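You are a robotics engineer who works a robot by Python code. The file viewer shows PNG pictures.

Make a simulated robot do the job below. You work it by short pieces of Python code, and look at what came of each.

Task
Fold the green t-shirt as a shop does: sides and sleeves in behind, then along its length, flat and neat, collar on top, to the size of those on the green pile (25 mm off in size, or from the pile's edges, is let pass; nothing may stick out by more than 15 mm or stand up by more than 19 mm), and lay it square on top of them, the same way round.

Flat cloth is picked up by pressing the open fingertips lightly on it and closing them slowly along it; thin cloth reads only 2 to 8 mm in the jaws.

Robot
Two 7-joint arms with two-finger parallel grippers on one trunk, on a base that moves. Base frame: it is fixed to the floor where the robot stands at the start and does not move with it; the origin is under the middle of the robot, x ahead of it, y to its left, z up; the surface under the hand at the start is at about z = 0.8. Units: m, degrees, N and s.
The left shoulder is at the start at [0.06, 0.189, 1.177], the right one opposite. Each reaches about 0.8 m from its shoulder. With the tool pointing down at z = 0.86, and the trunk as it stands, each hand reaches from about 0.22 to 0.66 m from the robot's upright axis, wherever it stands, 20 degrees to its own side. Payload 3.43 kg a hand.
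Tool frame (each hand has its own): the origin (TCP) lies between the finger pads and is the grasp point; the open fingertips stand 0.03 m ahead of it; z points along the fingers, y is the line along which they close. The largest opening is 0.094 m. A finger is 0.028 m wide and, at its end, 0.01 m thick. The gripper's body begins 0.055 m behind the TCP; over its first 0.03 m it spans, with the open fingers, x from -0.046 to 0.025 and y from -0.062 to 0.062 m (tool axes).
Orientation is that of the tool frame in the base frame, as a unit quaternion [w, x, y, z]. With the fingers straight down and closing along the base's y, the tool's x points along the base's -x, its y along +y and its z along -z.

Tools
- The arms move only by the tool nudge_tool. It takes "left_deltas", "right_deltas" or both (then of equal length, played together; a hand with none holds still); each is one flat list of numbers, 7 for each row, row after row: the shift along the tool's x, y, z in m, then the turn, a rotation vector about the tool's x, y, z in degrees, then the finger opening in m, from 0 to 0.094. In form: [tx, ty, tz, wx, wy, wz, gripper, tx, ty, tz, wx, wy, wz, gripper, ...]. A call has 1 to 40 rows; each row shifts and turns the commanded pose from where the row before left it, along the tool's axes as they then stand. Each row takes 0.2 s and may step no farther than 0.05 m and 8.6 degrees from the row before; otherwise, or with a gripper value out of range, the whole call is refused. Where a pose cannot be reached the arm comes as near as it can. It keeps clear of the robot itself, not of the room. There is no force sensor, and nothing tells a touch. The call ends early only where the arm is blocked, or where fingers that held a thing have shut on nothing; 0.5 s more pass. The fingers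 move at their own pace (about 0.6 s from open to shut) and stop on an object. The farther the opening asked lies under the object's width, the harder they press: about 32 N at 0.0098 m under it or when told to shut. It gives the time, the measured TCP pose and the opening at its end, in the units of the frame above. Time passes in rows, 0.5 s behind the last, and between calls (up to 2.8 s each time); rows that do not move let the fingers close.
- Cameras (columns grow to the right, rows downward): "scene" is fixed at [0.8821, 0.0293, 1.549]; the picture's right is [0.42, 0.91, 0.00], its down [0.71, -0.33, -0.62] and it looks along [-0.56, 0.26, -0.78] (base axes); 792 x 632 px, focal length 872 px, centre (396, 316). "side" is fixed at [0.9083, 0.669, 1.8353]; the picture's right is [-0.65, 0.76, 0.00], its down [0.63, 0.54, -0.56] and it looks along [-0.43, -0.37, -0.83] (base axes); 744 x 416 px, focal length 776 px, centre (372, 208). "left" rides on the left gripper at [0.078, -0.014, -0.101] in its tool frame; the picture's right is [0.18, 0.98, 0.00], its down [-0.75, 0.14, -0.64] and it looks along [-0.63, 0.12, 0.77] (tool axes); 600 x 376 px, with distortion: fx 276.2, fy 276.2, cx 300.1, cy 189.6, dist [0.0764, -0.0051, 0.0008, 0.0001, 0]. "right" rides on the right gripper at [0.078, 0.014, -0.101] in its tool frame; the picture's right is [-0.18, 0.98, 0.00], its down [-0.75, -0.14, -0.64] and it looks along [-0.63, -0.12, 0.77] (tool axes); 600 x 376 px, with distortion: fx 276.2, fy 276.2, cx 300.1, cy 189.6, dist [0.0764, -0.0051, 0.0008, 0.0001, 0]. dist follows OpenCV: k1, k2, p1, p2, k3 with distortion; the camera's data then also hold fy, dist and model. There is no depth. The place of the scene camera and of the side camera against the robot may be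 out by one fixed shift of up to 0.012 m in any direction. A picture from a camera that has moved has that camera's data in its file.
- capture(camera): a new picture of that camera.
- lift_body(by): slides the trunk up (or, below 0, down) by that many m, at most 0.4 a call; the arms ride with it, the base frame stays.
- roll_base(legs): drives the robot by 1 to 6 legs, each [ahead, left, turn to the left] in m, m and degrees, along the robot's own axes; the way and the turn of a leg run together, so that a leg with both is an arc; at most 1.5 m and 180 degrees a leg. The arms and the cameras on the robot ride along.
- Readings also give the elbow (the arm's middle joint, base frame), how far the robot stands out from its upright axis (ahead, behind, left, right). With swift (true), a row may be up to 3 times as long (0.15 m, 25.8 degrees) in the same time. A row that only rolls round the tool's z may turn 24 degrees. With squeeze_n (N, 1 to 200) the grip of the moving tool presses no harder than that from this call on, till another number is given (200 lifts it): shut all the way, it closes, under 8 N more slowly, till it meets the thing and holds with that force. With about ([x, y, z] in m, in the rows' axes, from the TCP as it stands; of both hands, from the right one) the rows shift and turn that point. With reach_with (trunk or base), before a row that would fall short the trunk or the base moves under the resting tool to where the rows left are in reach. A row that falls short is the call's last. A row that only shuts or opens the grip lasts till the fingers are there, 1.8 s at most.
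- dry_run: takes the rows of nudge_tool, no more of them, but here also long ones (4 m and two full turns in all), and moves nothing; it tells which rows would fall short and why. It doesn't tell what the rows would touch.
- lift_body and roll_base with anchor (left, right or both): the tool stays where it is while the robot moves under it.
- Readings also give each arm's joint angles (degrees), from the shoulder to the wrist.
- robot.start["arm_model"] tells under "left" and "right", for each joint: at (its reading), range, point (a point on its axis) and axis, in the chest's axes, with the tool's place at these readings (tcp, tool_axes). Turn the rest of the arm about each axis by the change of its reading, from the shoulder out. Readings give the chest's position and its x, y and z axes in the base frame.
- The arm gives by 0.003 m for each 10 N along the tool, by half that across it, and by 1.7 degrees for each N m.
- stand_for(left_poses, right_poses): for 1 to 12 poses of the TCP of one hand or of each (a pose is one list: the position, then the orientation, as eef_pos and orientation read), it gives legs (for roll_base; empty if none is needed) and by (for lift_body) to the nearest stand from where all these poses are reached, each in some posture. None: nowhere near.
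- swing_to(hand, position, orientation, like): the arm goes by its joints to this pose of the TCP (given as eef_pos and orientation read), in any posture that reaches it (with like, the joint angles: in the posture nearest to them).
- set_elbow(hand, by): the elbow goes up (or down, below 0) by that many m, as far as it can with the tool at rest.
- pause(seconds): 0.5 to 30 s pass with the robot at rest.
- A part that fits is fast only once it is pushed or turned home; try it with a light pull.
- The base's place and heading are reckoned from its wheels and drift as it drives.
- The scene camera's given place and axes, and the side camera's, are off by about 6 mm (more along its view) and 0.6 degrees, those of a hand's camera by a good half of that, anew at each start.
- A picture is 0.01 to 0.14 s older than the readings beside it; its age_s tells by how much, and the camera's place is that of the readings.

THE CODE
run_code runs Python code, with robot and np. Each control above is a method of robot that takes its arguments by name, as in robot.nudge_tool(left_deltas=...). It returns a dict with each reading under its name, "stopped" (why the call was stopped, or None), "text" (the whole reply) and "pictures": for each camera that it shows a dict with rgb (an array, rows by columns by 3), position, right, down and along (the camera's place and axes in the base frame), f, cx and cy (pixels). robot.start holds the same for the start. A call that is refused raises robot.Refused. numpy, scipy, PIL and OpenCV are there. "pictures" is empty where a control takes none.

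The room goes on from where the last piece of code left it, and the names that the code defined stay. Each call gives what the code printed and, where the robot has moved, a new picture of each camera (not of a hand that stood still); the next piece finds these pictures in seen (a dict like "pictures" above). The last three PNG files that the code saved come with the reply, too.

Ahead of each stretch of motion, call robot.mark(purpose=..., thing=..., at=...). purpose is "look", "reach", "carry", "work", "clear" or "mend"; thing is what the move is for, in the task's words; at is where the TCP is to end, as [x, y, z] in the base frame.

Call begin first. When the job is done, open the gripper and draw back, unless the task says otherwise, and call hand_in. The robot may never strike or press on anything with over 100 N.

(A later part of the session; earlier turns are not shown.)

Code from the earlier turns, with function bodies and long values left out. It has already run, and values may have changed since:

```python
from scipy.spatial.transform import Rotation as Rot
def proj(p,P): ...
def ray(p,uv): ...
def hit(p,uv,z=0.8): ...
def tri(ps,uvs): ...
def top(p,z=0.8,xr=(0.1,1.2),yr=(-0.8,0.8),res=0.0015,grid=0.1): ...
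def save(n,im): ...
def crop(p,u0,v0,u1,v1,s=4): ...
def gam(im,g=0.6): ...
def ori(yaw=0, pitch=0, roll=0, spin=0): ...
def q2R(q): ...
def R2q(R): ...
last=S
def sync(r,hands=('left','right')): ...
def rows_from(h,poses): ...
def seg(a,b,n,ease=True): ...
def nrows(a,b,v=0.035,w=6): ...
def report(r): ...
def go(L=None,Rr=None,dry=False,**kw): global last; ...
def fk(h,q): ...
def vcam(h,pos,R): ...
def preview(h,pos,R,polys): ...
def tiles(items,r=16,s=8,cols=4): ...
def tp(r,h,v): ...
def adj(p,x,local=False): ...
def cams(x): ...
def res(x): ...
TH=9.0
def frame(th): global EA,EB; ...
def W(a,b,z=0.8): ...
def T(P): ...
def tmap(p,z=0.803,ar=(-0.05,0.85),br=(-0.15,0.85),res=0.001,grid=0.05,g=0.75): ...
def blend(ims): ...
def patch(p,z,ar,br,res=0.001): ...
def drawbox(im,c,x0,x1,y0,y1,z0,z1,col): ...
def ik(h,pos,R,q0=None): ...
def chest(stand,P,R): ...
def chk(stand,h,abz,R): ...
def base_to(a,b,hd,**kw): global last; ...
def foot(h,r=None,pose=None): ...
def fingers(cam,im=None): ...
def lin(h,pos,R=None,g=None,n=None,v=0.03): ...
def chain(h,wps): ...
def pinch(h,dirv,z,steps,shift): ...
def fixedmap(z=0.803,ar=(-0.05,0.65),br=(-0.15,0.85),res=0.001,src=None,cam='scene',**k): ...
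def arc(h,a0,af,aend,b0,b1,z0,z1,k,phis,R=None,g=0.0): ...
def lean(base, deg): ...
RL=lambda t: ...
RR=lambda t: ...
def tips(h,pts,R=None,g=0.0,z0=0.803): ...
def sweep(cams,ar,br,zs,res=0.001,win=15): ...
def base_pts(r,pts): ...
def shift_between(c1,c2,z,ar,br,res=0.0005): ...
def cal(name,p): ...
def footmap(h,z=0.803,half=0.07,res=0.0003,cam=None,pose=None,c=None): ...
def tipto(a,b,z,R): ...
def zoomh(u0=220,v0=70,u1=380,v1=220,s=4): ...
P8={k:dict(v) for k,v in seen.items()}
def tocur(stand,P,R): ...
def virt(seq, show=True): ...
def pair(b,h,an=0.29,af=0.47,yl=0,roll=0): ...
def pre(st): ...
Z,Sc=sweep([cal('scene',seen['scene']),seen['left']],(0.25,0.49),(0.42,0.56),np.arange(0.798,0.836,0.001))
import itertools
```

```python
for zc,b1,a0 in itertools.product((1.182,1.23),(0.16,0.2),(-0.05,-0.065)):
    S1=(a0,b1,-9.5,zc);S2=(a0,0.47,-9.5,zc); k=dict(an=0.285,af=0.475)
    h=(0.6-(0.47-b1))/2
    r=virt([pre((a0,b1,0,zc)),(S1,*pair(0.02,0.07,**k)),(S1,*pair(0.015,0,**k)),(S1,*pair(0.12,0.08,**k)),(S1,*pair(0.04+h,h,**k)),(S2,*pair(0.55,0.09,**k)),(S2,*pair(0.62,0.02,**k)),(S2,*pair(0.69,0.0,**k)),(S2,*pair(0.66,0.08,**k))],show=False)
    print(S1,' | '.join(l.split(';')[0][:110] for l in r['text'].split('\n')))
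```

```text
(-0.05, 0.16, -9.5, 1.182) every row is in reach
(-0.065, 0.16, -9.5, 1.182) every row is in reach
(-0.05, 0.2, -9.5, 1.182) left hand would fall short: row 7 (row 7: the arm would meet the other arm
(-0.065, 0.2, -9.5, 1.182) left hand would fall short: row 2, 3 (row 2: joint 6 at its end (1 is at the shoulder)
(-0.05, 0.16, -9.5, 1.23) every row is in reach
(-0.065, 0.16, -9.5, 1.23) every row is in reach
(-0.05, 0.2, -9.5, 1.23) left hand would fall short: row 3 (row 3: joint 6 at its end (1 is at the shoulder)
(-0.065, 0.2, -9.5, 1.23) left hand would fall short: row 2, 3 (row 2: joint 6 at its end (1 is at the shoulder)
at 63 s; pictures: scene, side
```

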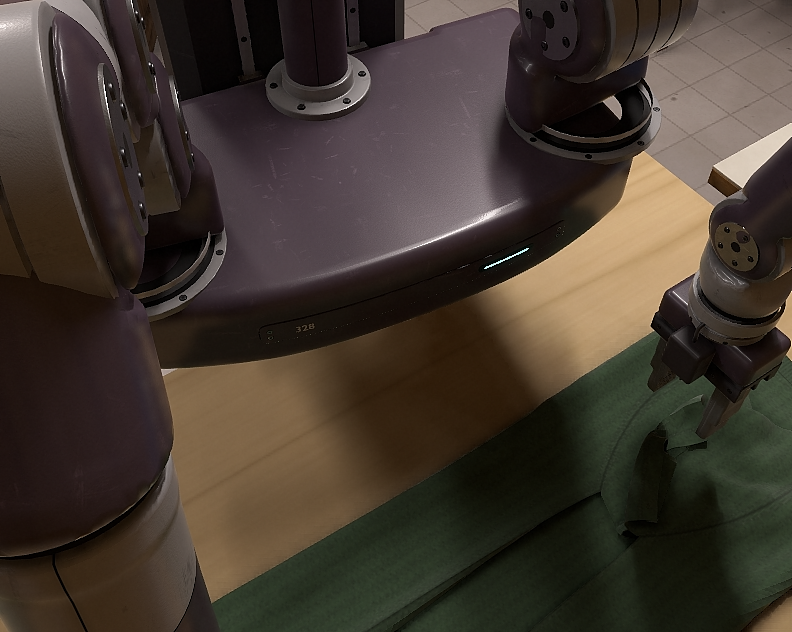

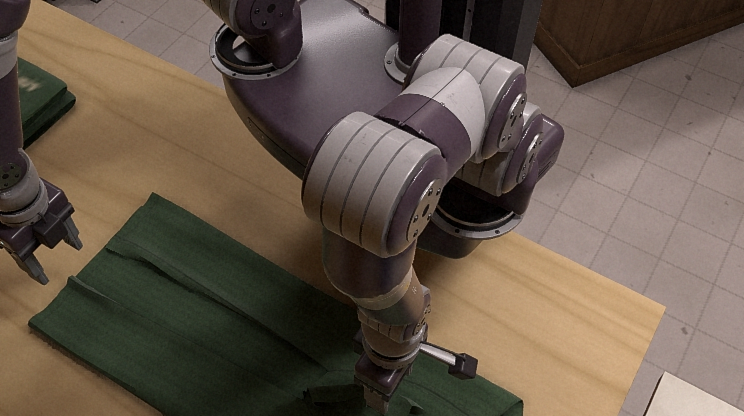

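```python
robot.mark(purpose='reach',thing='far cuff and hem of the green t-shirt',at=list(map(float,W(0.415,0.497,0.845))))
r=base_to(-0.058,0.15,-9.5,anchor='left')
print('drift',shift_between(P8['left'],robot.capture(camera='left')['pictures']['left'],0.815,(0.31,0.47),(0.50,0.58)))
Rb=ori(TH+22)
wps=[(W(0.405,0.5,0.885),ori(TH-10),0.06,10),(W(0.416,0.497,0.849),Rb,0.064,5),(W(0.402,0.494,0.8435),None,0.066,2),(W(0.337,0.479,0.8425),None,0.078,6)]
L=chain('left',wps)
Rr=lin('right',W(0.285,0.018,0.885),ori(TH),0.058,n=len(L))
r=go(L,Rr,dry=True)
```

```text
t 67.9 stopped None base [0.2675, 0.0293, -0.7] chest [0.2723, 0.0271, 1.1818]
  left [0.6192 0.4473 0.8937] err mm [0. 0. 0.] ang 0.0 w 0.0502 j [40.1, 44.7, 12.3, 108.0, 0.6, 14.9, -120.8]
  right [ 0.6901 -0.2236  0.9198] err mm [0. 0. 0.] ang 0.0 w 0.056 j [8.9, 35.9, 20.1, 105.1, 0.5, 18.5, -108.9]
stand [-0.06    0.1476  0.    ] -9.7
drift (np.float64(0.0015), np.float64(-0.002), 0.846176028251648)
every row is in reach
at 68 s; pictures: scene, right, left, side
```

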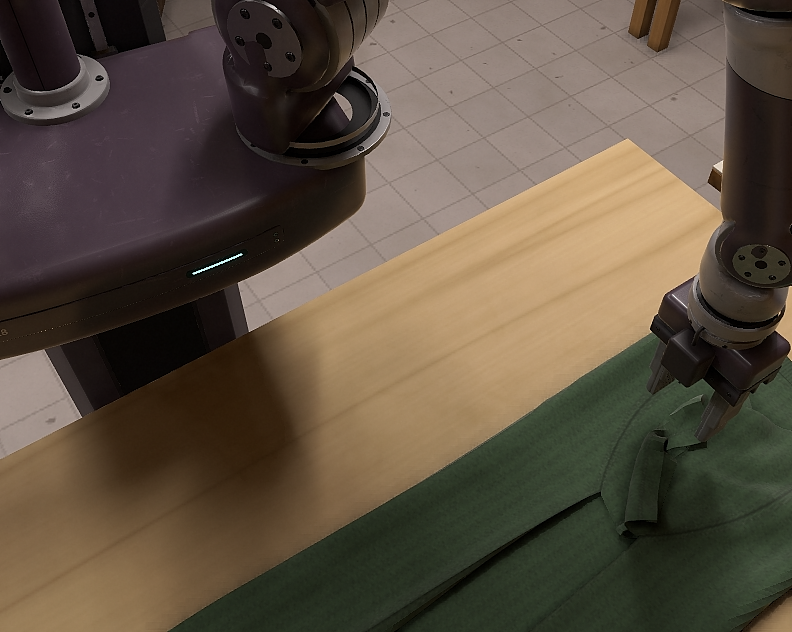

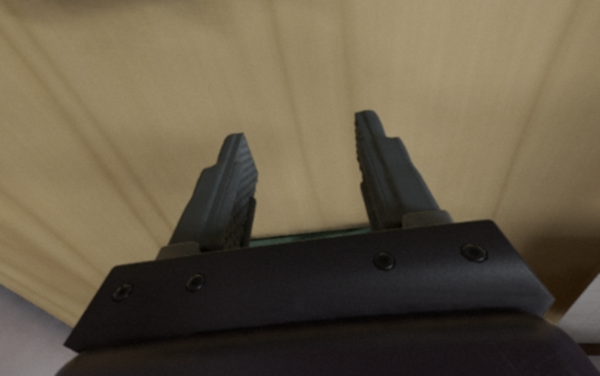

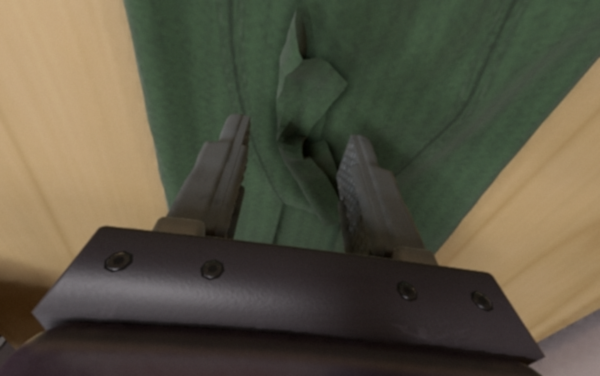

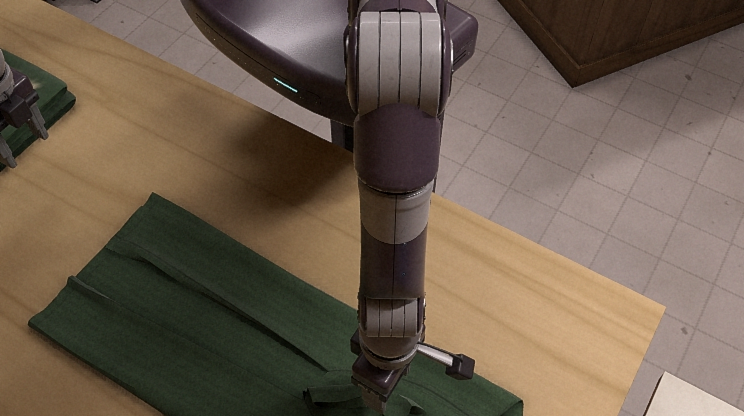

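```python
robot.mark(purpose='work',thing='smooth the far cuff of the green t-shirt',at=list(map(float,W(0.337,0.479,0.8425))))
r=go(L,Rr)
```

```text
t 73.5 stopped None base [0.2676, 0.0294, -0.7] chest [0.2722, 0.0276, 1.1819]
  left [0.6078 0.4178 0.8422] err mm [-0.  -0.9 -0.3] ang 0.3 w 0.0786 j [37.2, 48.5, 19.5, 106.4, -1.3, 5.2, -3.9]
  right [ 0.6283 -0.0449  0.8854] err mm [-0.3 -0.1  0.4] ang 0.3 w 0.0589 j [-22.1, 35.6, 26.7, 110.0, 0.7, 7.4, 11.6]
at 74 s; pictures: scene, right, left, side
```

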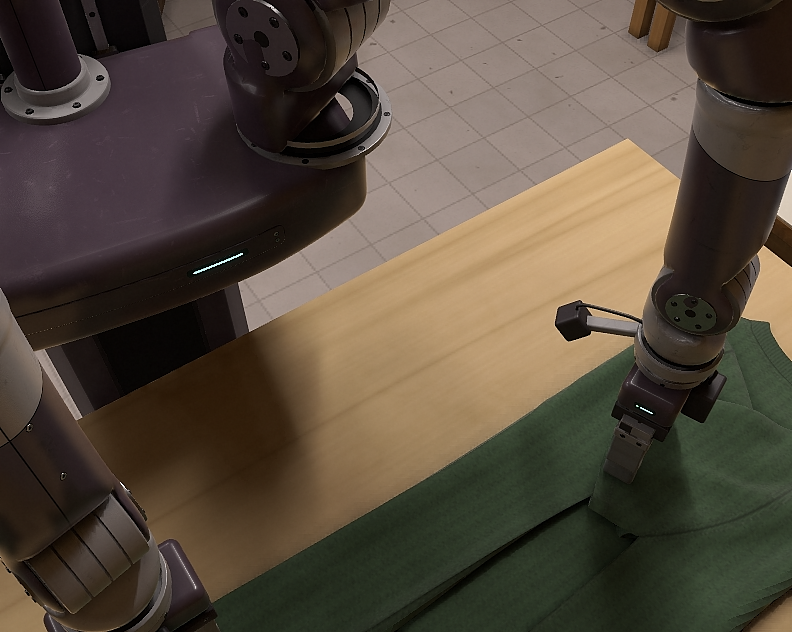

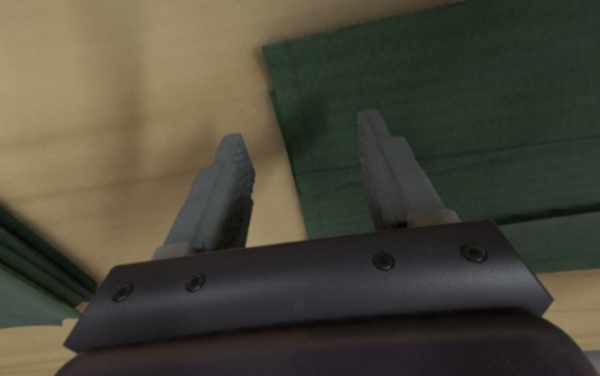

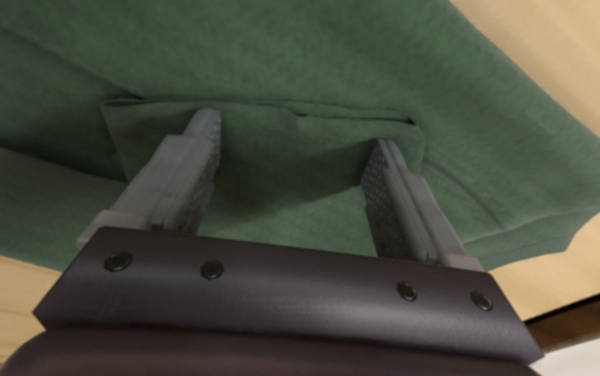

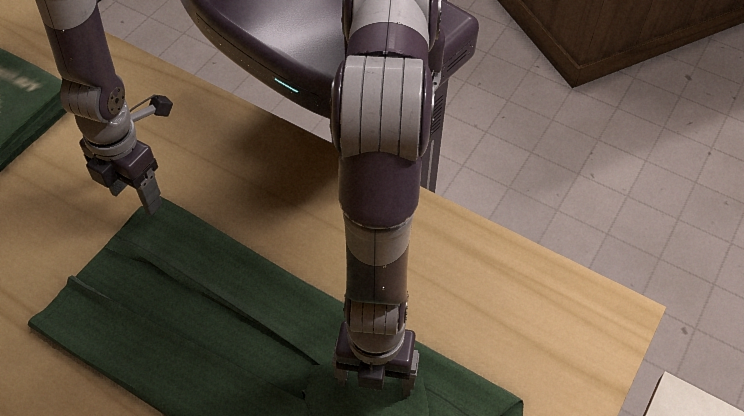

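```python
robot.mark(purpose='reach',thing='hem of the green t-shirt',at=list(map(float,W(0.475,0.018,0.885))))
L=chain('left',[(W(0.335,0.478,0.858),None,None,1),(W(0.345,0.474,0.89),None,0.085,1),(W(0.40,0.455,0.96),ori(TH+16),0.094,3)])
r=go(L,None)
```

```text
t 75.0 stopped None base [0.2676, 0.0294, -0.7] chest [0.2723, 0.0271, 1.1819]
  left [0.6732 0.4032 0.9602] err mm [-0.6 -1.7  0.2] ang 0.1 w 0.094 j [29.7, 36.4, 10.9, 105.9, -0.3, 26.8, -3.7]
  right [ 0.6282 -0.0451  0.8854] err mm [-0.4 -0.3  0.4] ang 0.3 w 0.0589 j [-22.2, 35.6, 26.7, 110.0, 0.5, 7.4, 11.8]
at 75 s; pictures: scene, left, side
```

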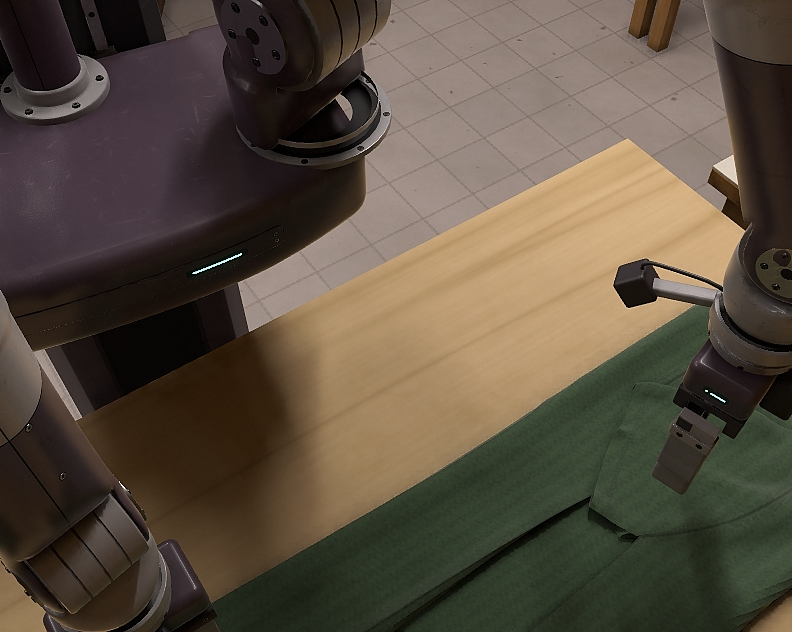

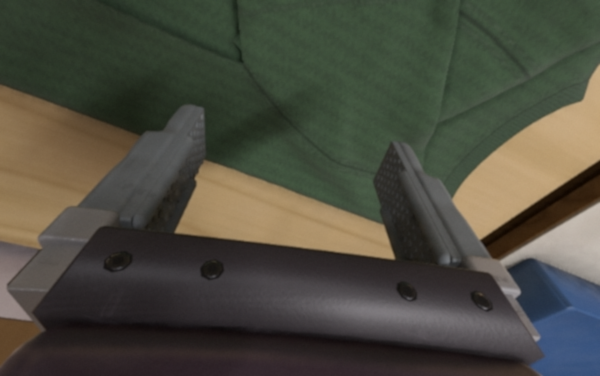

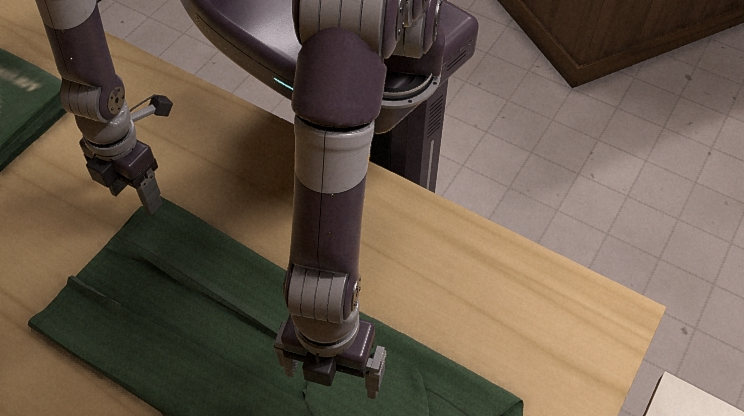

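```python
P9={k:dict(v) for k,v in seen.items()}
save('a',np.hstack([tmap(cal('scene',seen['scene']),z=0.806,ar=(0.2,0.58),br=(0.36,0.74),res=0.0007,g=0.55),tmap(seen['left'],z=0.806,ar=(0.2,0.58),br=(0.36,0.74),res=0.0007,g=0.55)]))
save('b',footmap('right'))
```

```text
at 75 s; pictures: a.png, b.png
```

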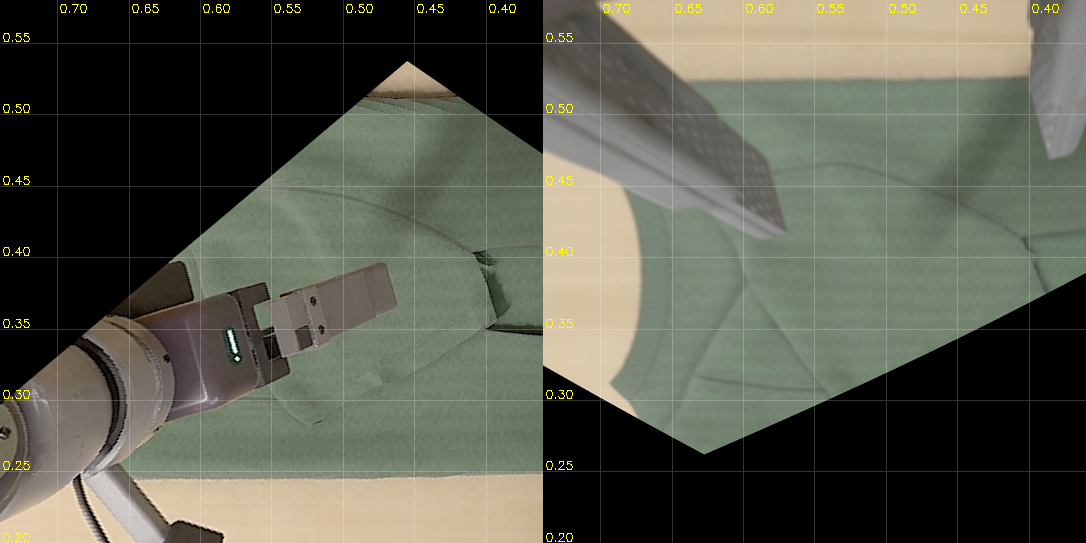

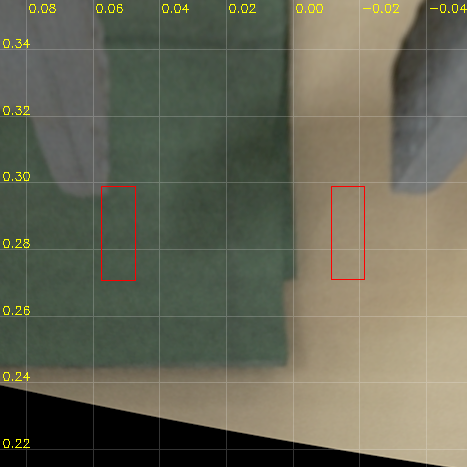

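```python
Rs=ori(TH,0,5)
L=lin('left',tipto(0.476,0.02,0.845,Rs),Rs,0.052,n=14)
Rr=lin('right',tipto(0.289,0.02,0.845,Rs),Rs,0.052,n=14)
r=go(L,Rr,dry=True)
if 'every row' in r['text']: r=go(L,Rr)
```

```text
every row is in reach
t 78.9 stopped None base [0.2676, 0.0294, -0.7] chest [0.2725, 0.0261, 1.182]
  left [ 0.8179 -0.0161  0.8746] err mm [ 0.6 -0.6 -0.3] ang 0.1 w 0.0519 j [-26.3, 75.7, -0.2, 54.6, -5.1, 53.0, 39.2]
  right [ 0.6331 -0.0451  0.8746] err mm [ 0.5 -0.4 -0.3] ang 0.1 w 0.0528 j [-19.0, 30.7, 39.1, 100.5, 29.2, 9.9, -19.6]
at 79 s; pictures: scene, right, left, side
```

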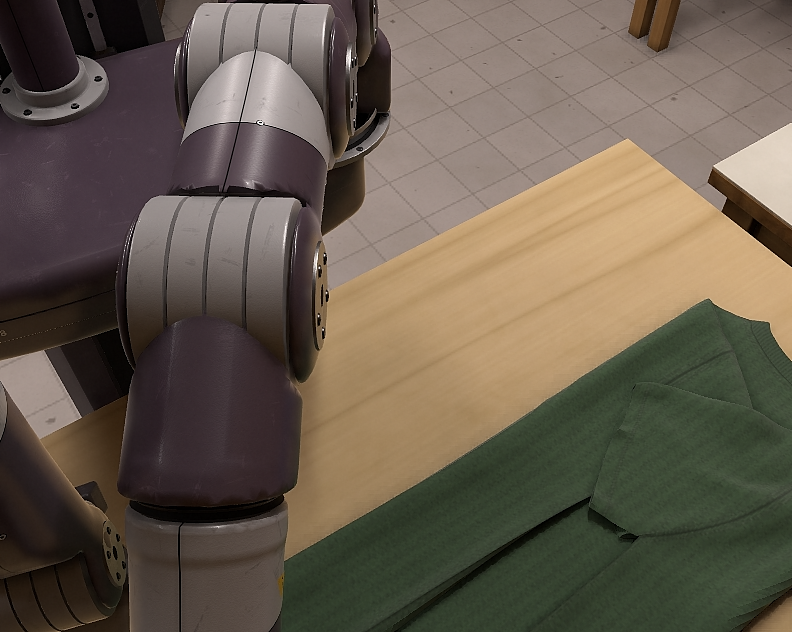

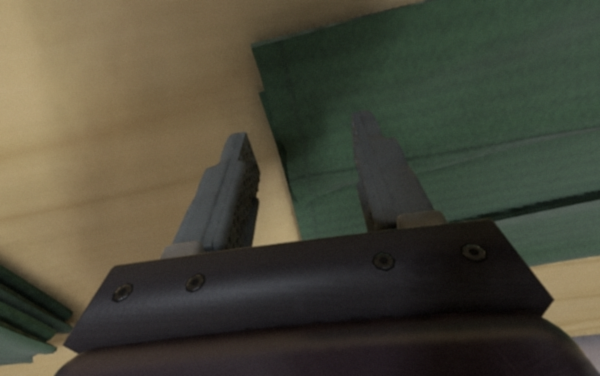

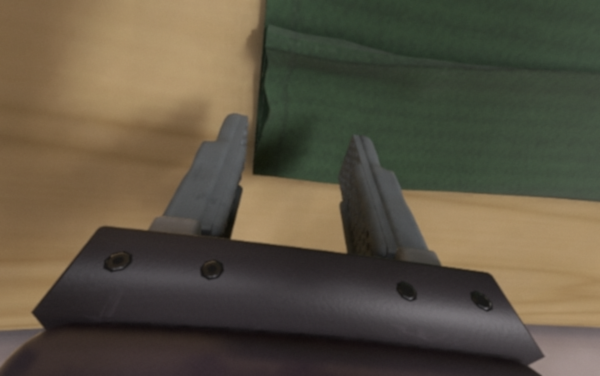

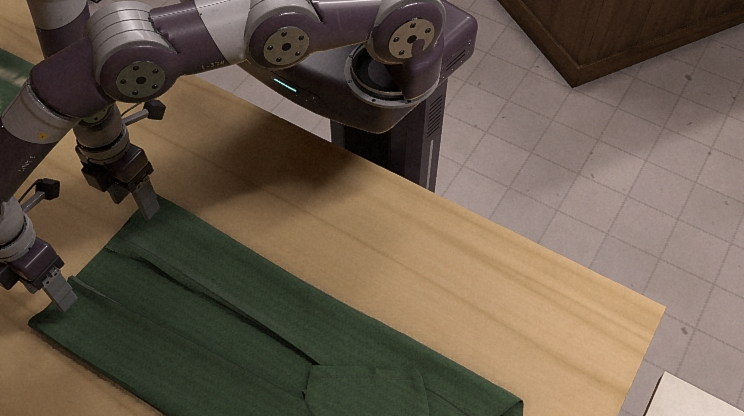

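```python
save('a',np.hstack([footmap('left'),footmap('right')]))
save('b',fixedmap(z=0.808,ar=(0.2,0.56),br=(0.2,0.75),res=0.0007,g=0.55))
P10={k:dict(v) for k,v in seen.items()}
```

```text
at 79 s; pictures: a.png, b.png
```

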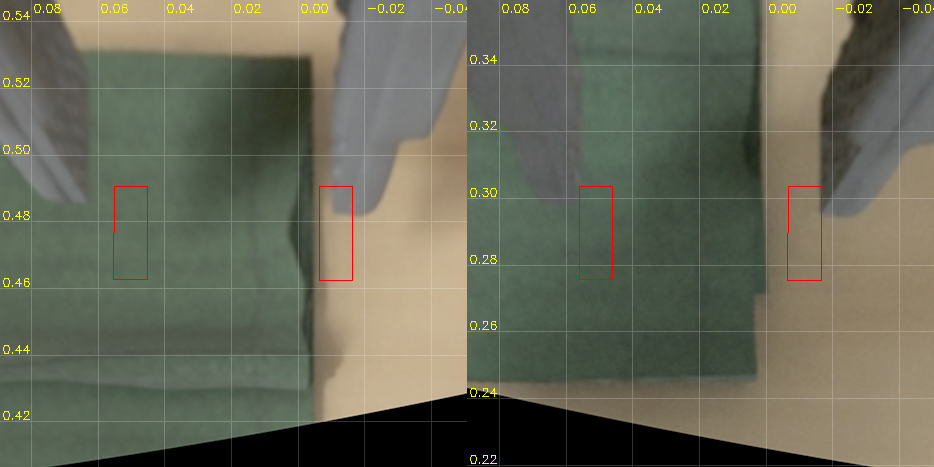

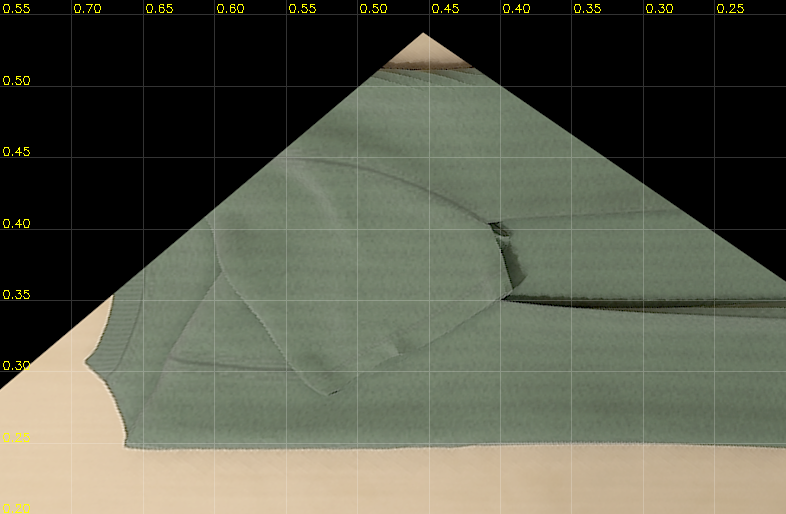

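```python
L=chain('left',[(tipto(0.477,0.017,0.818,Rs),None,None,2),(tipto(0.477,0.017,0.801,Rs),None,None,3)])
Rr=chain('right',[(tipto(0.291,0.021,0.818,Rs),None,None,2),(tipto(0.291,0.021,0.801,Rs),None,None,3)])
robot.mark(purpose='reach',thing='hem of the green t-shirt',at=list(map(float,L[-1][0])))
r=go(L,Rr,dry=True)
if 'every row' in r['text']: r=go(L,Rr)
for h in('left','right'): print(h,[np.round(T(f)[:,2],4) for f in foot(h)])
```

```text
every row is in reach
t 80.1 stopped None base [0.2676, 0.0294, -0.7] chest [0.272, 0.026, 1.1822]
  left [ 0.8199 -0.0191  0.8324] err mm [ 1.1 -0.8  1.5] ang 0.1 w 0.0519 j [-26.4, 83.8, -1.1, 47.3, -5.1, 53.0, 39.4]
  right [ 0.6347 -0.0438  0.8332] err mm [ 0.3 -0.4  2.3] ang 0.3 w 0.0528 j [-19.2, 35.0, 46.4, 90.8, 35.2, 8.1, -25.4]
left [array([0.8002, 0.8002, 0.7993, 0.7994]), array([0.8048, 0.8048, 0.8057, 0.8057])]
right [array([0.8012, 0.801 , 0.8002, 0.8003]), array([0.8056, 0.8055, 0.8063, 0.8064])]
at 80 s; pictures: scene, right, left, side
```

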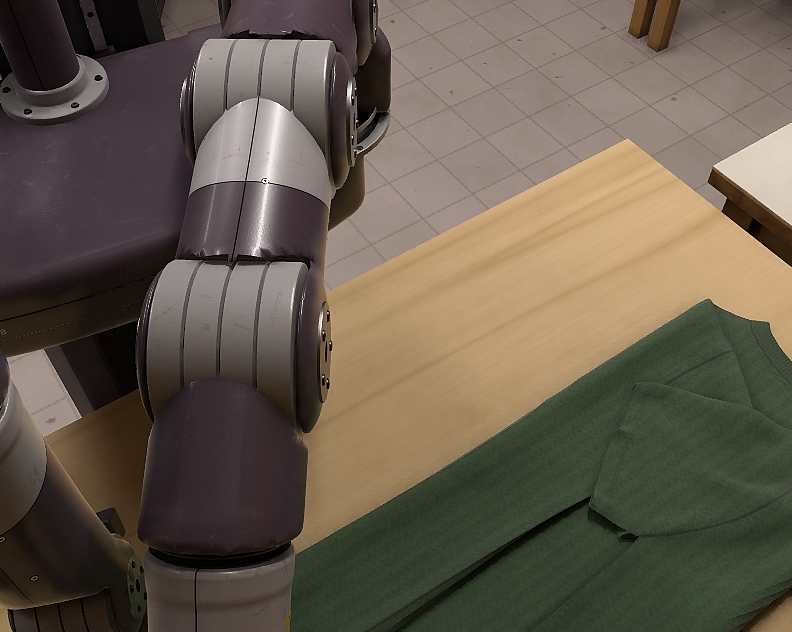

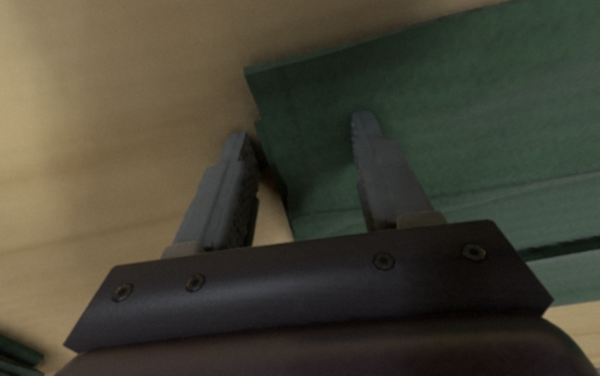

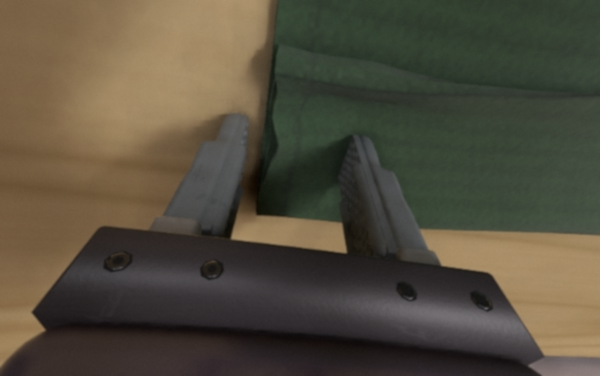

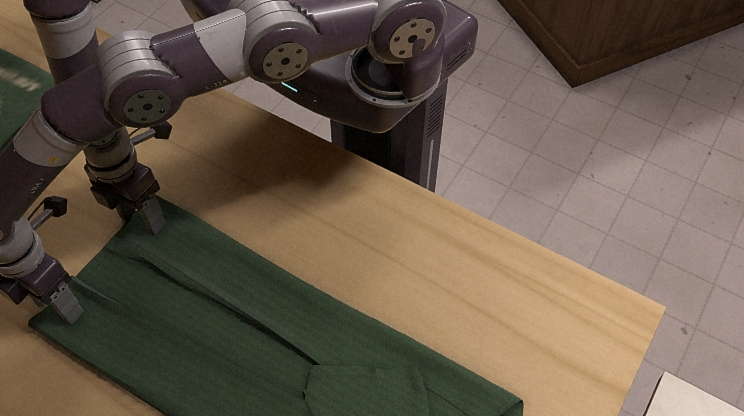

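```python
def scoop(a,bin_,w0,ws,sg,tilt,zc,yaw=TH,lead=1):
    # bin_: place of the inner pad, sg: +1 if the inner finger is on the +b side
    out=[]
    for i,w in enumerate(ws):
        wn=max(ws[min(i+lead,len(ws)-1)],0.008); R=ori(yaw,0,sg*tilt(wn))
        out.append((tipto(a,bin_-sg*wn/2+sg*0.001,zc(wn),R),R,w))
    return out
tl_=lambda w:np.interp(w,[0.02,0.052],[8,5])
ws=[0.052,0.048,0.044,0.040,0.036,0.032,0.028]
L=scoop(0.477,0.043,0.052,ws,1,tl_,lambda w:0.8003); Rr=scoop(0.291,0.047,0.052,ws,1,tl_,lambda w:0.8008)
r=go(L,Rr,dry=True)
if 'every row' in r['text']: r=go(L,Rr)
for h in('left','right'): print(h,[np.round(T(f)[:,2],4) for f in foot(h)])
```

```text
every row is in reach
t 82.5 stopped None base [0.2676, 0.0295, -0.7] chest [0.2712, 0.0252, 1.1818]
  left [ 0.8176 -0.0085  0.8323] err mm [ 0.7 -1.9  2.2] ang 0.3 w 0.0264 j [-26.2, 83.1, -0.5, 48.3, -7.4, 53.3, 40.6]
  right [ 0.6315 -0.0344  0.8328] err mm [-1.1 -2.6  2.2] ang 0.5 w 0.0284 j [-19.7, 33.0, 50.7, 87.1, 39.1, 10.8, -28.7]
left [array([0.8009, 0.8008, 0.7995, 0.7996]), array([0.8043, 0.8042, 0.8055, 0.8056])]
right [array([0.8012, 0.8014, 0.8002, 0.8   ]), array([0.8047, 0.8048, 0.806 , 0.8059])]
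at 83 s; pictures: scene, right, left, side
```

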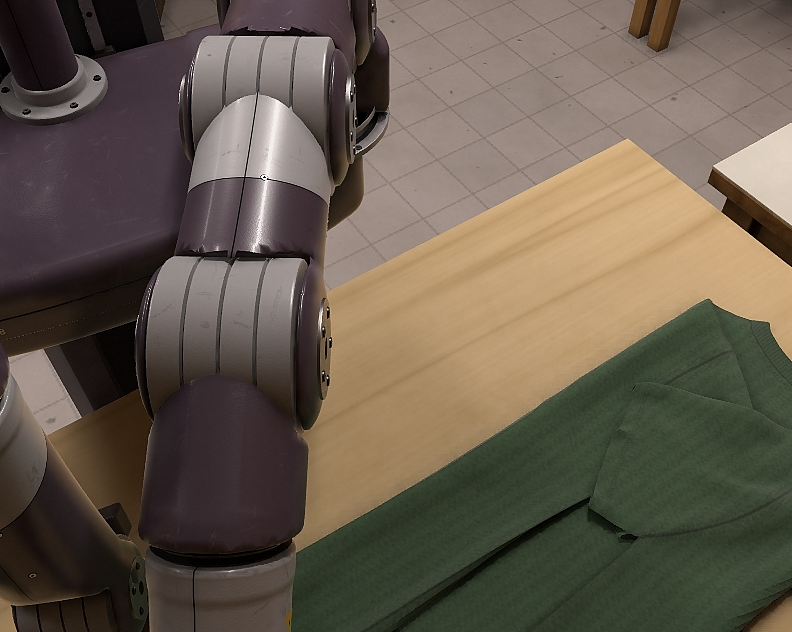

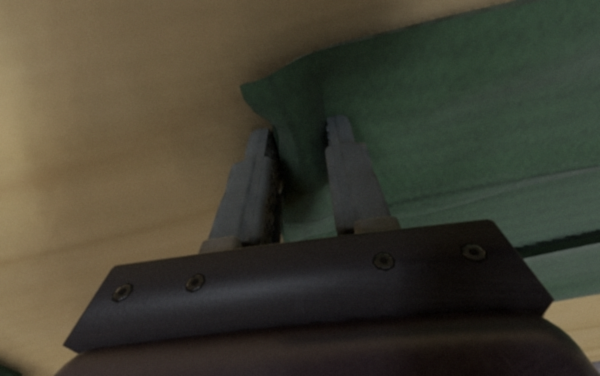

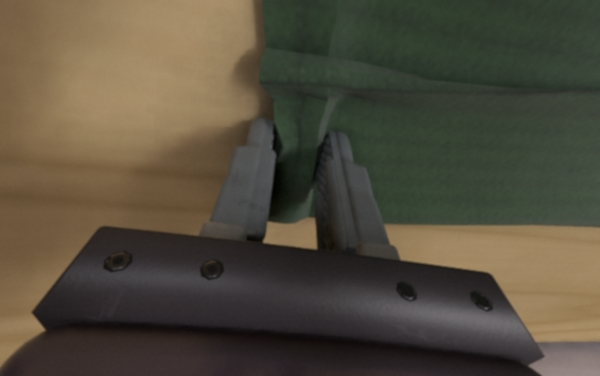

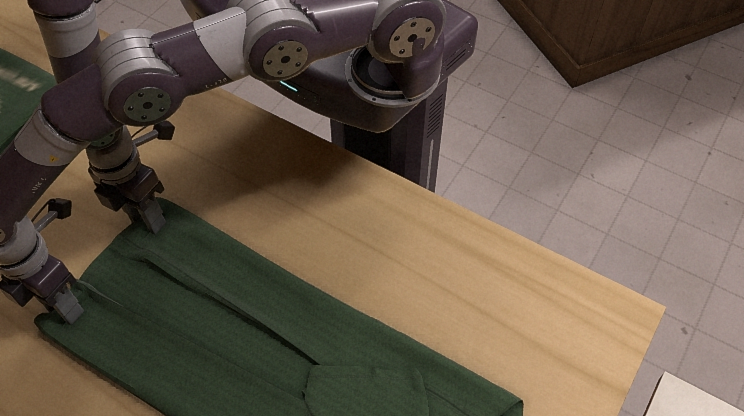

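```python
def zoomh(u0=220,v0=70,u1=380,v1=220,s=4,g=0.45): return np.hstack([gam(crop(seen['left'],u0,v0,u1,v1,s),g),gam(crop(seen['right'],u0,v0,u1,v1,s),g)])
save('a',zoomh(200,30,400,250,3))
```

```text
at 83 s; pictures: a.png
```

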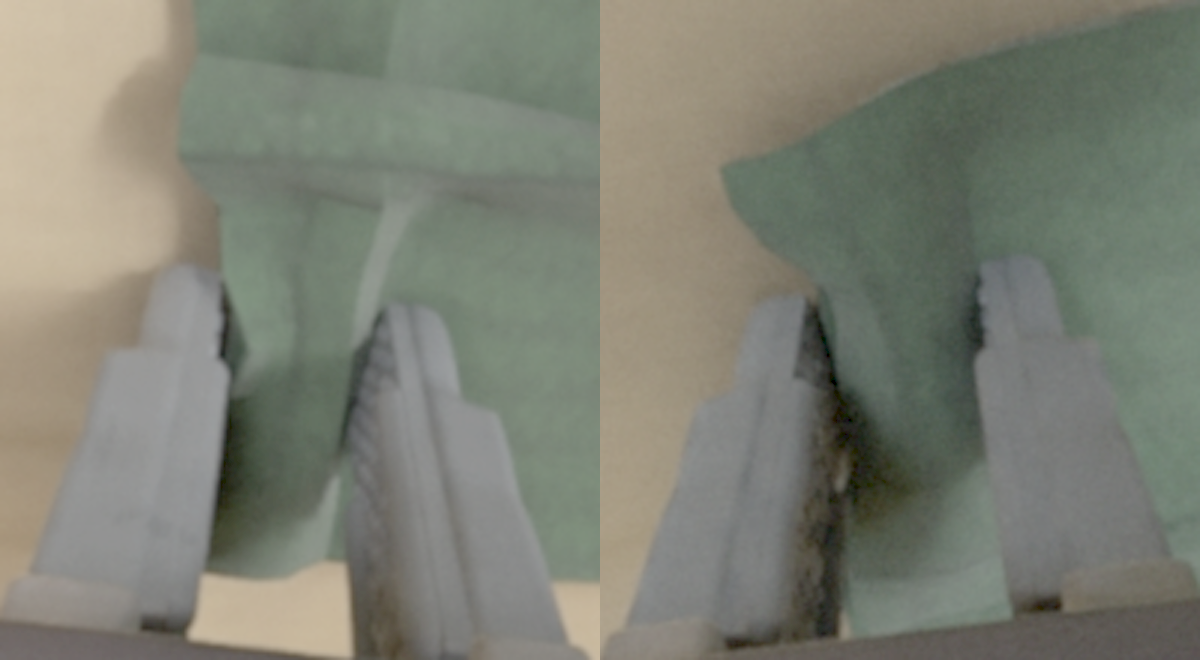

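```python
ws=[0.024,0.020,0.016,0,0,0]
tl_=lambda w:np.interp(w,[0.02,0.052],[8,5])
L=scoop(0.477,0.043,0.052,ws,1,tl_,lambda w:0.8008); Rr=scoop(0.291,0.047,0.052,ws,1,tl_,lambda w:0.8012)
r=go(L,Rr)
for h in('left','right'): print(h,T(tp(last,h,[0,0,0.03])))
```

```text
t 89.0 stopped None base [0.2676, 0.0294, -0.7] chest [0.2715, 0.0261, 1.1819]
  left [0.8162 0.0022 0.833 ] err mm [ 0.8 -0.7  2.5] ang 0.3 w 0.0081 j [-25.6, 81.6, 0.4, 50.2, -8.5, 52.6, 40.7]
  right [ 0.6306 -0.0224  0.8328] err mm [-0.5 -0.1  1.9] ang 0.3 w 0.0081 j [-20.8, 31.2, 54.2, 84.2, 42.9, 11.9, -31.4]
left [0.47776393 0.03927806 0.80330311]
right [0.29052798 0.04402321 0.80310411]
at 89 s; pictures: scene, right, left, side
```

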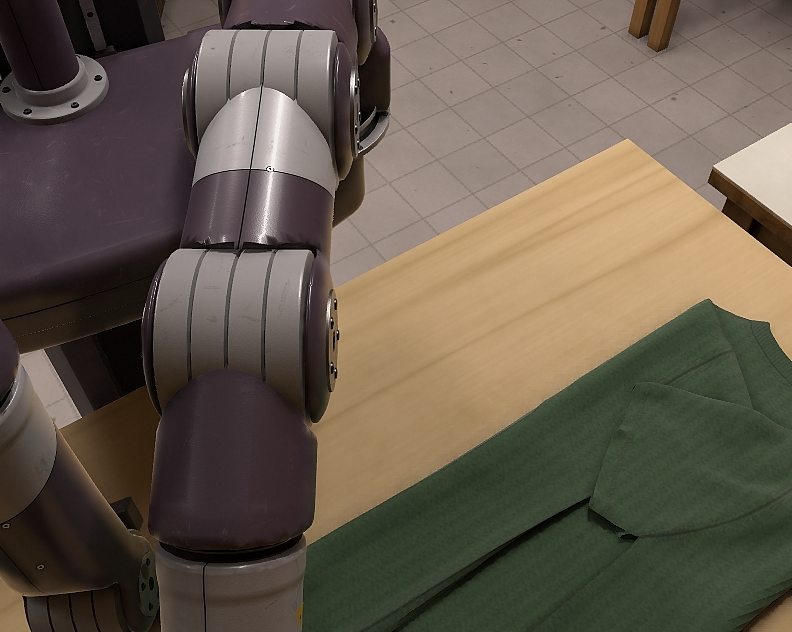

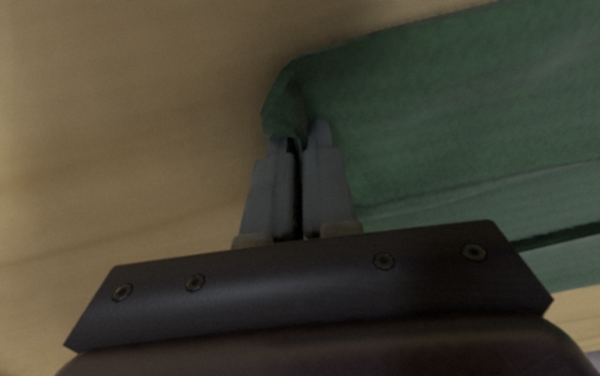

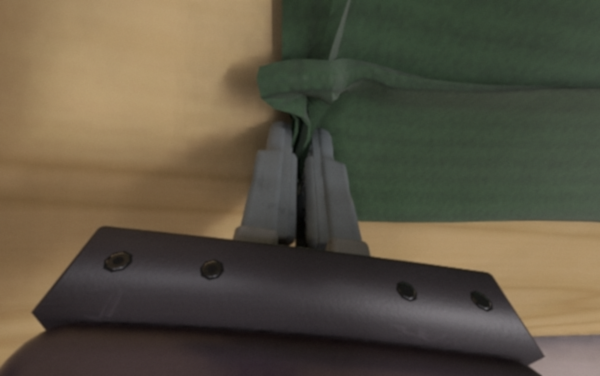

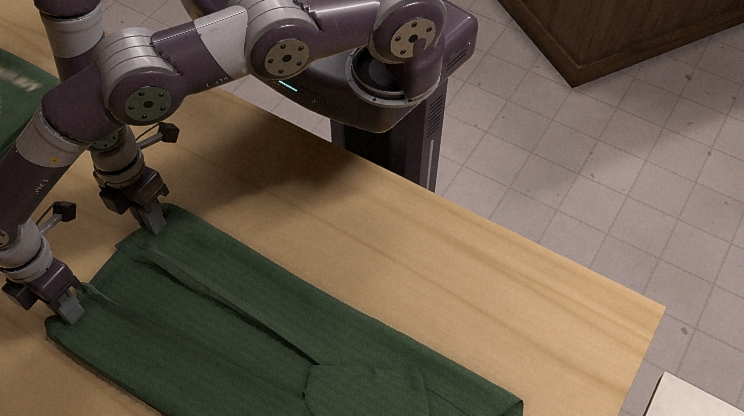

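```python
d1=[(0.002,0.006),(0.01,0.022),(0.027,0.046),(0.049,0.072),(0.073,0.098),(0.098,0.123),(0.124,0.146),(0.15,0.16)]
Rs_=[ori(TH,0,8*(1-(i+1)/8)) for i in range(8)]
L=tips('left',[(0.4775,0.040+d,h) for d,h in d1],R=Rs_); Rr=tips('right',[(0.2905,0.044+d,h) for d,h in d1],R=Rs_)
robot.mark(purpose='work',thing='fold the green t-shirt along its length',at=list(map(float,W(0.4775,0.624,0.85))))
r=go(L,Rr,dry=True)
if 'every row' in r['text']: r=go(L,Rr)
```

```text
every row is in reach
t 91.8 stopped None base [0.2676, 0.0294, -0.7] chest [0.2723, 0.0272, 1.1819]
  left [0.7911 0.1545 0.9931] err mm [-0.7 -0.7  0.1] ang 0.2 w 0.0078 j [-6.8, 42.0, 8.5, 86.7, -0.2, 42.6, 16.8]
  right [0.606  0.1298 0.9934] err mm [-0.5 -0.1  0.4] ang 0.1 w 0.0078 j [-47.4, 32.0, 13.4, 100.5, -0.2, 34.0, 37.7]
at 92 s; pictures: scene, right, left, side
```

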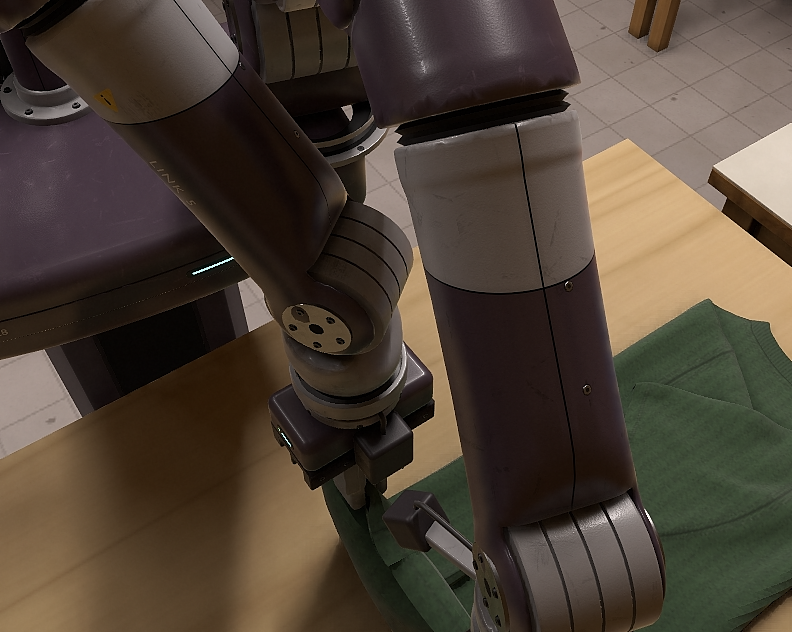

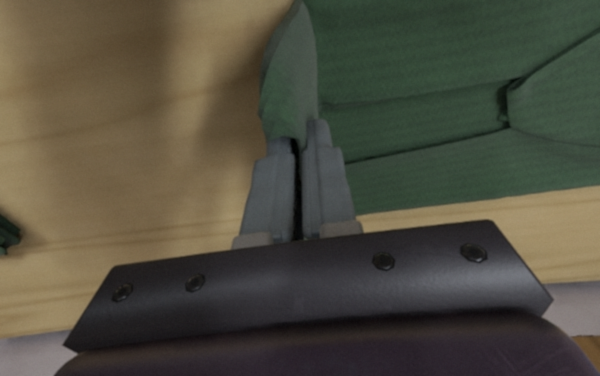

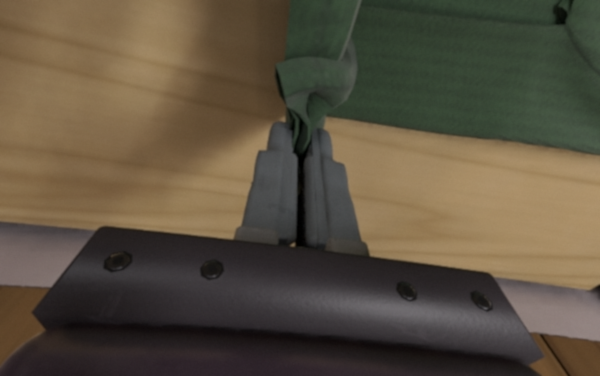

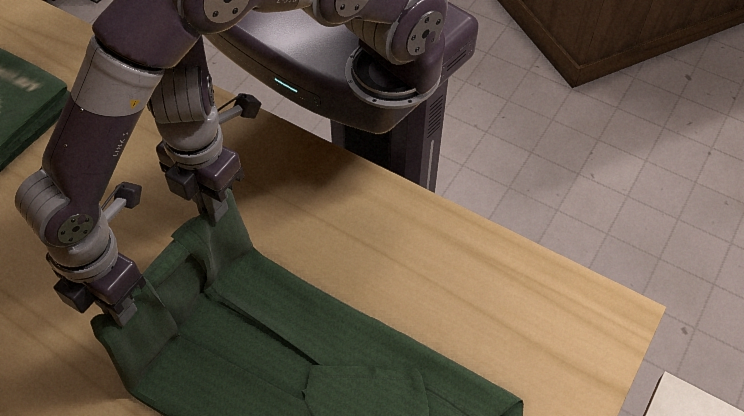

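```python
r=base_to(-0.059,0.458,-9.7)
print(r['text'][:200])
for h in('left','right'): print(h,T(tp(last,h,[0,0,0.03])))
```

```text
t 94.0 stopped None base [0.222, 0.3312, -0.9] chest [0.2245, 0.3313, 1.1819]
  left [0.7441 0.4559 0.9931] err mm [0. 0. 0.] ang 0.0 w 0.0078 j [-7.0, 42.1, 8.4, 86.6, -0.3, 42.7, 17.0]
  right [0.5588 0.4324 0.9932] err mm [0. 0. 0.] ang 0.0 w 0.0078 j [-47.3, 31.9, 13.4, 100.6, -0.1, 33.9, 37.5]
stand [-0.0578  0.4529  0.    ] -9.9
time: 94.0
left_eef_pos: [0.7441, 0.4559, 0.9931]
left_orientation: [0.001, -0.077, 0.997, 0.002]
left_width: 0.0078
left_joint angles: [-7.0, 42.1, 8.4, 86.6, -0.3, 42.7, 17.0]
left_elbow: [0.5341, 0
left [0.47749507 0.49453337 0.9631003 ]
right [0.2907404  0.5003148  0.96320024]
at 94 s; pictures: scene, right, left, side
```

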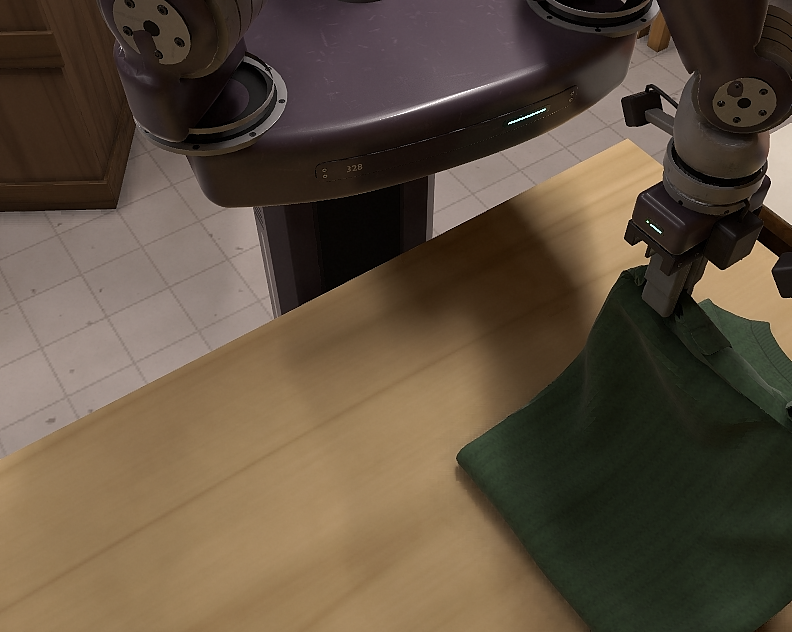

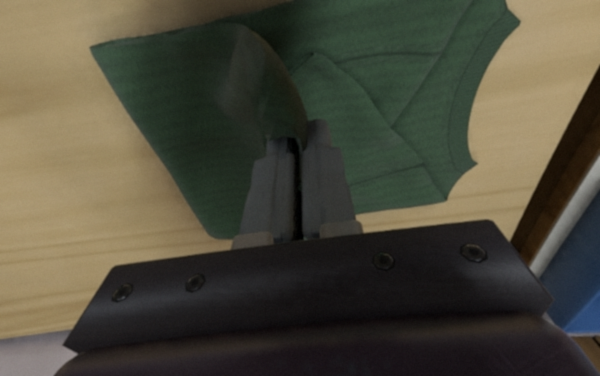

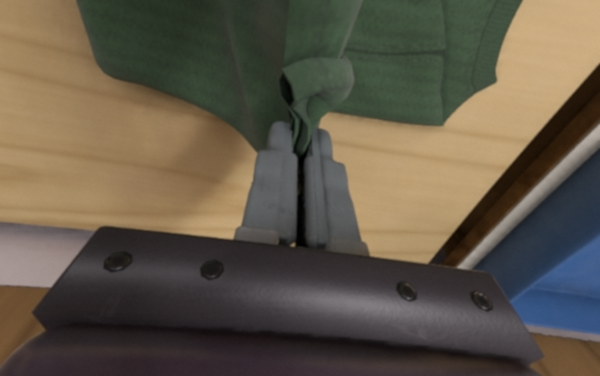

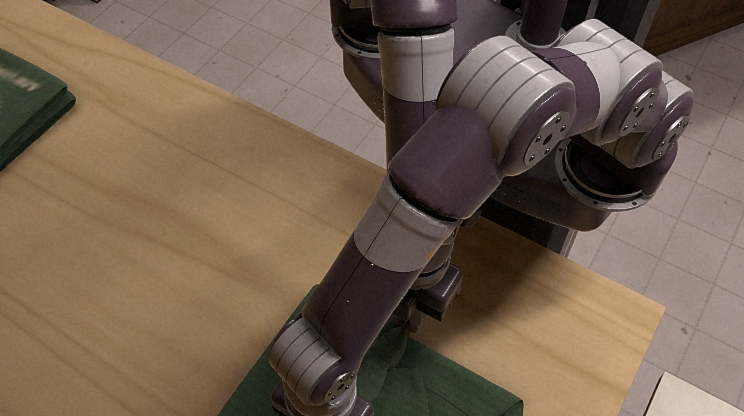

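```python
P11={k:dict(v) for k,v in seen.items()}
ar=(0.2,0.58);br=(0.26,0.8)
save('a',np.hstack([tmap(seen['left'],z=0.805,ar=ar,br=br,res=0.0009,g=0.6),tmap(seen['right'],z=0.805,ar=ar,br=br,res=0.0009,g=0.6)]))
save('b',fixedmap(z=0.81,ar=ar,br=br,res=0.0009,g=0.6))
for nm,c,uv in(('colN r','right',(521,21)),('colF r','right',(478,163)),('shF r','right',(447,201)),('colF l','left',(497,81)),('shF l','left',(443,125))):
    print(nm,np.round(T(hit(seen[c],uv,0.804)),4))
print('colN scene',np.round(T(hit(cal('scene',seen['scene']),(769,321),0.804)),4))
```

```text
colN r [0.3004 0.6976 0.804 ]
colF r [0.4518 0.6969 0.804 ]
shF r [0.5115 0.67   0.804 ]
colF l [0.4636 0.696  0.804 ]
shF l [0.516  0.6695 0.804 ]
colN scene [0.3048 0.696  0.804 ]
at 94 s; pictures: a.png, b.png
```

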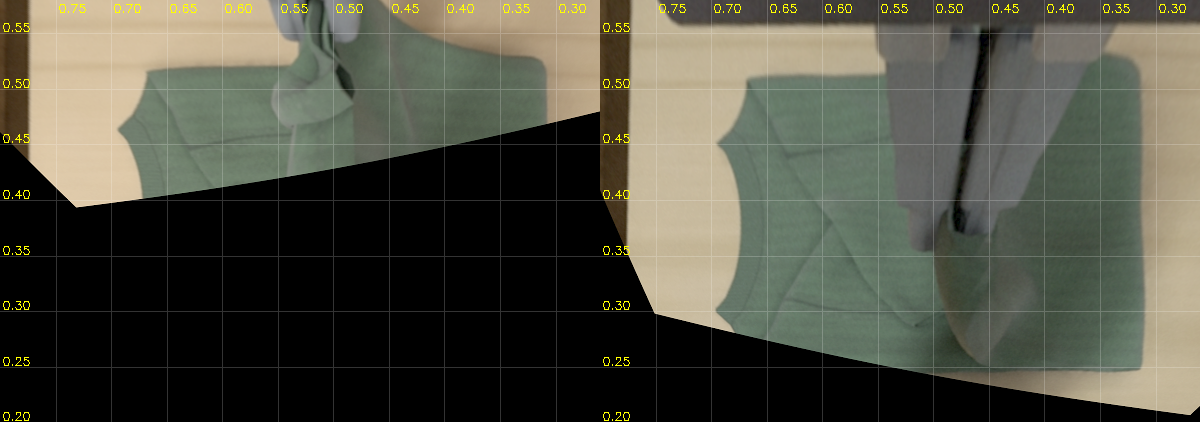

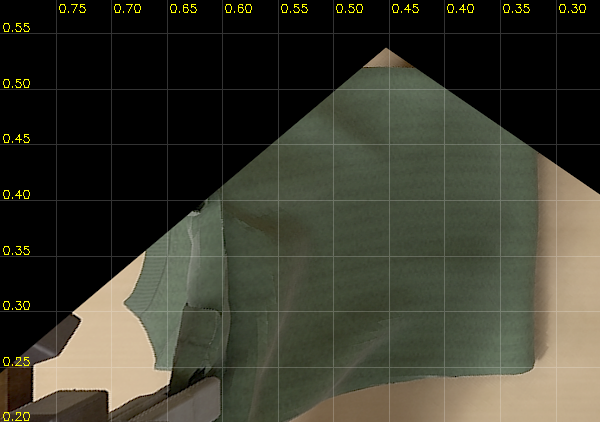

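```python
d2=[(0.51,0.152),(0.532,0.131),(0.555,0.104),(0.577,0.077),(0.596,0.053),(0.611,0.034),(0.621,0.024),(0.626,0.02)]
Rz=ori(TH)
L=tips('left',[(0.4775-0.0045*(i+1)/8,b-0.003+0.003*(i+1)/8,h) for i,(b,h) in enumerate(d2)],R=Rz); Rr=tips('right',[(0.2905-0.0045*(i+1)/8,b+0.002-0.001*(i+1)/8,h) for i,(b,h) in enumerate(d2)],R=Rz)
r=go(L,Rr,dry=True)
if 'every row' in r['text']: r=go(L,Rr)
```

```text
every row is in reach
t 96.8 stopped None base [0.222, 0.3311, -0.9] chest [0.2242, 0.3345, 1.1817]
  left [0.7183 0.588  0.8525] err mm [-0.8  2.8 -0.5] ang 0.1 w 0.0078 j [9.7, 55.1, 16.4, 83.7, -0.1, 24.6, 0.3]
  right [0.5336 0.5584 0.8523] err mm [-0.7  1.5 -0.7] ang 0.2 w 0.0078 j [-59.6, 63.4, 11.0, 71.3, -0.4, 34.1, 50.1]
at 97 s; pictures: scene, right, left, side
```

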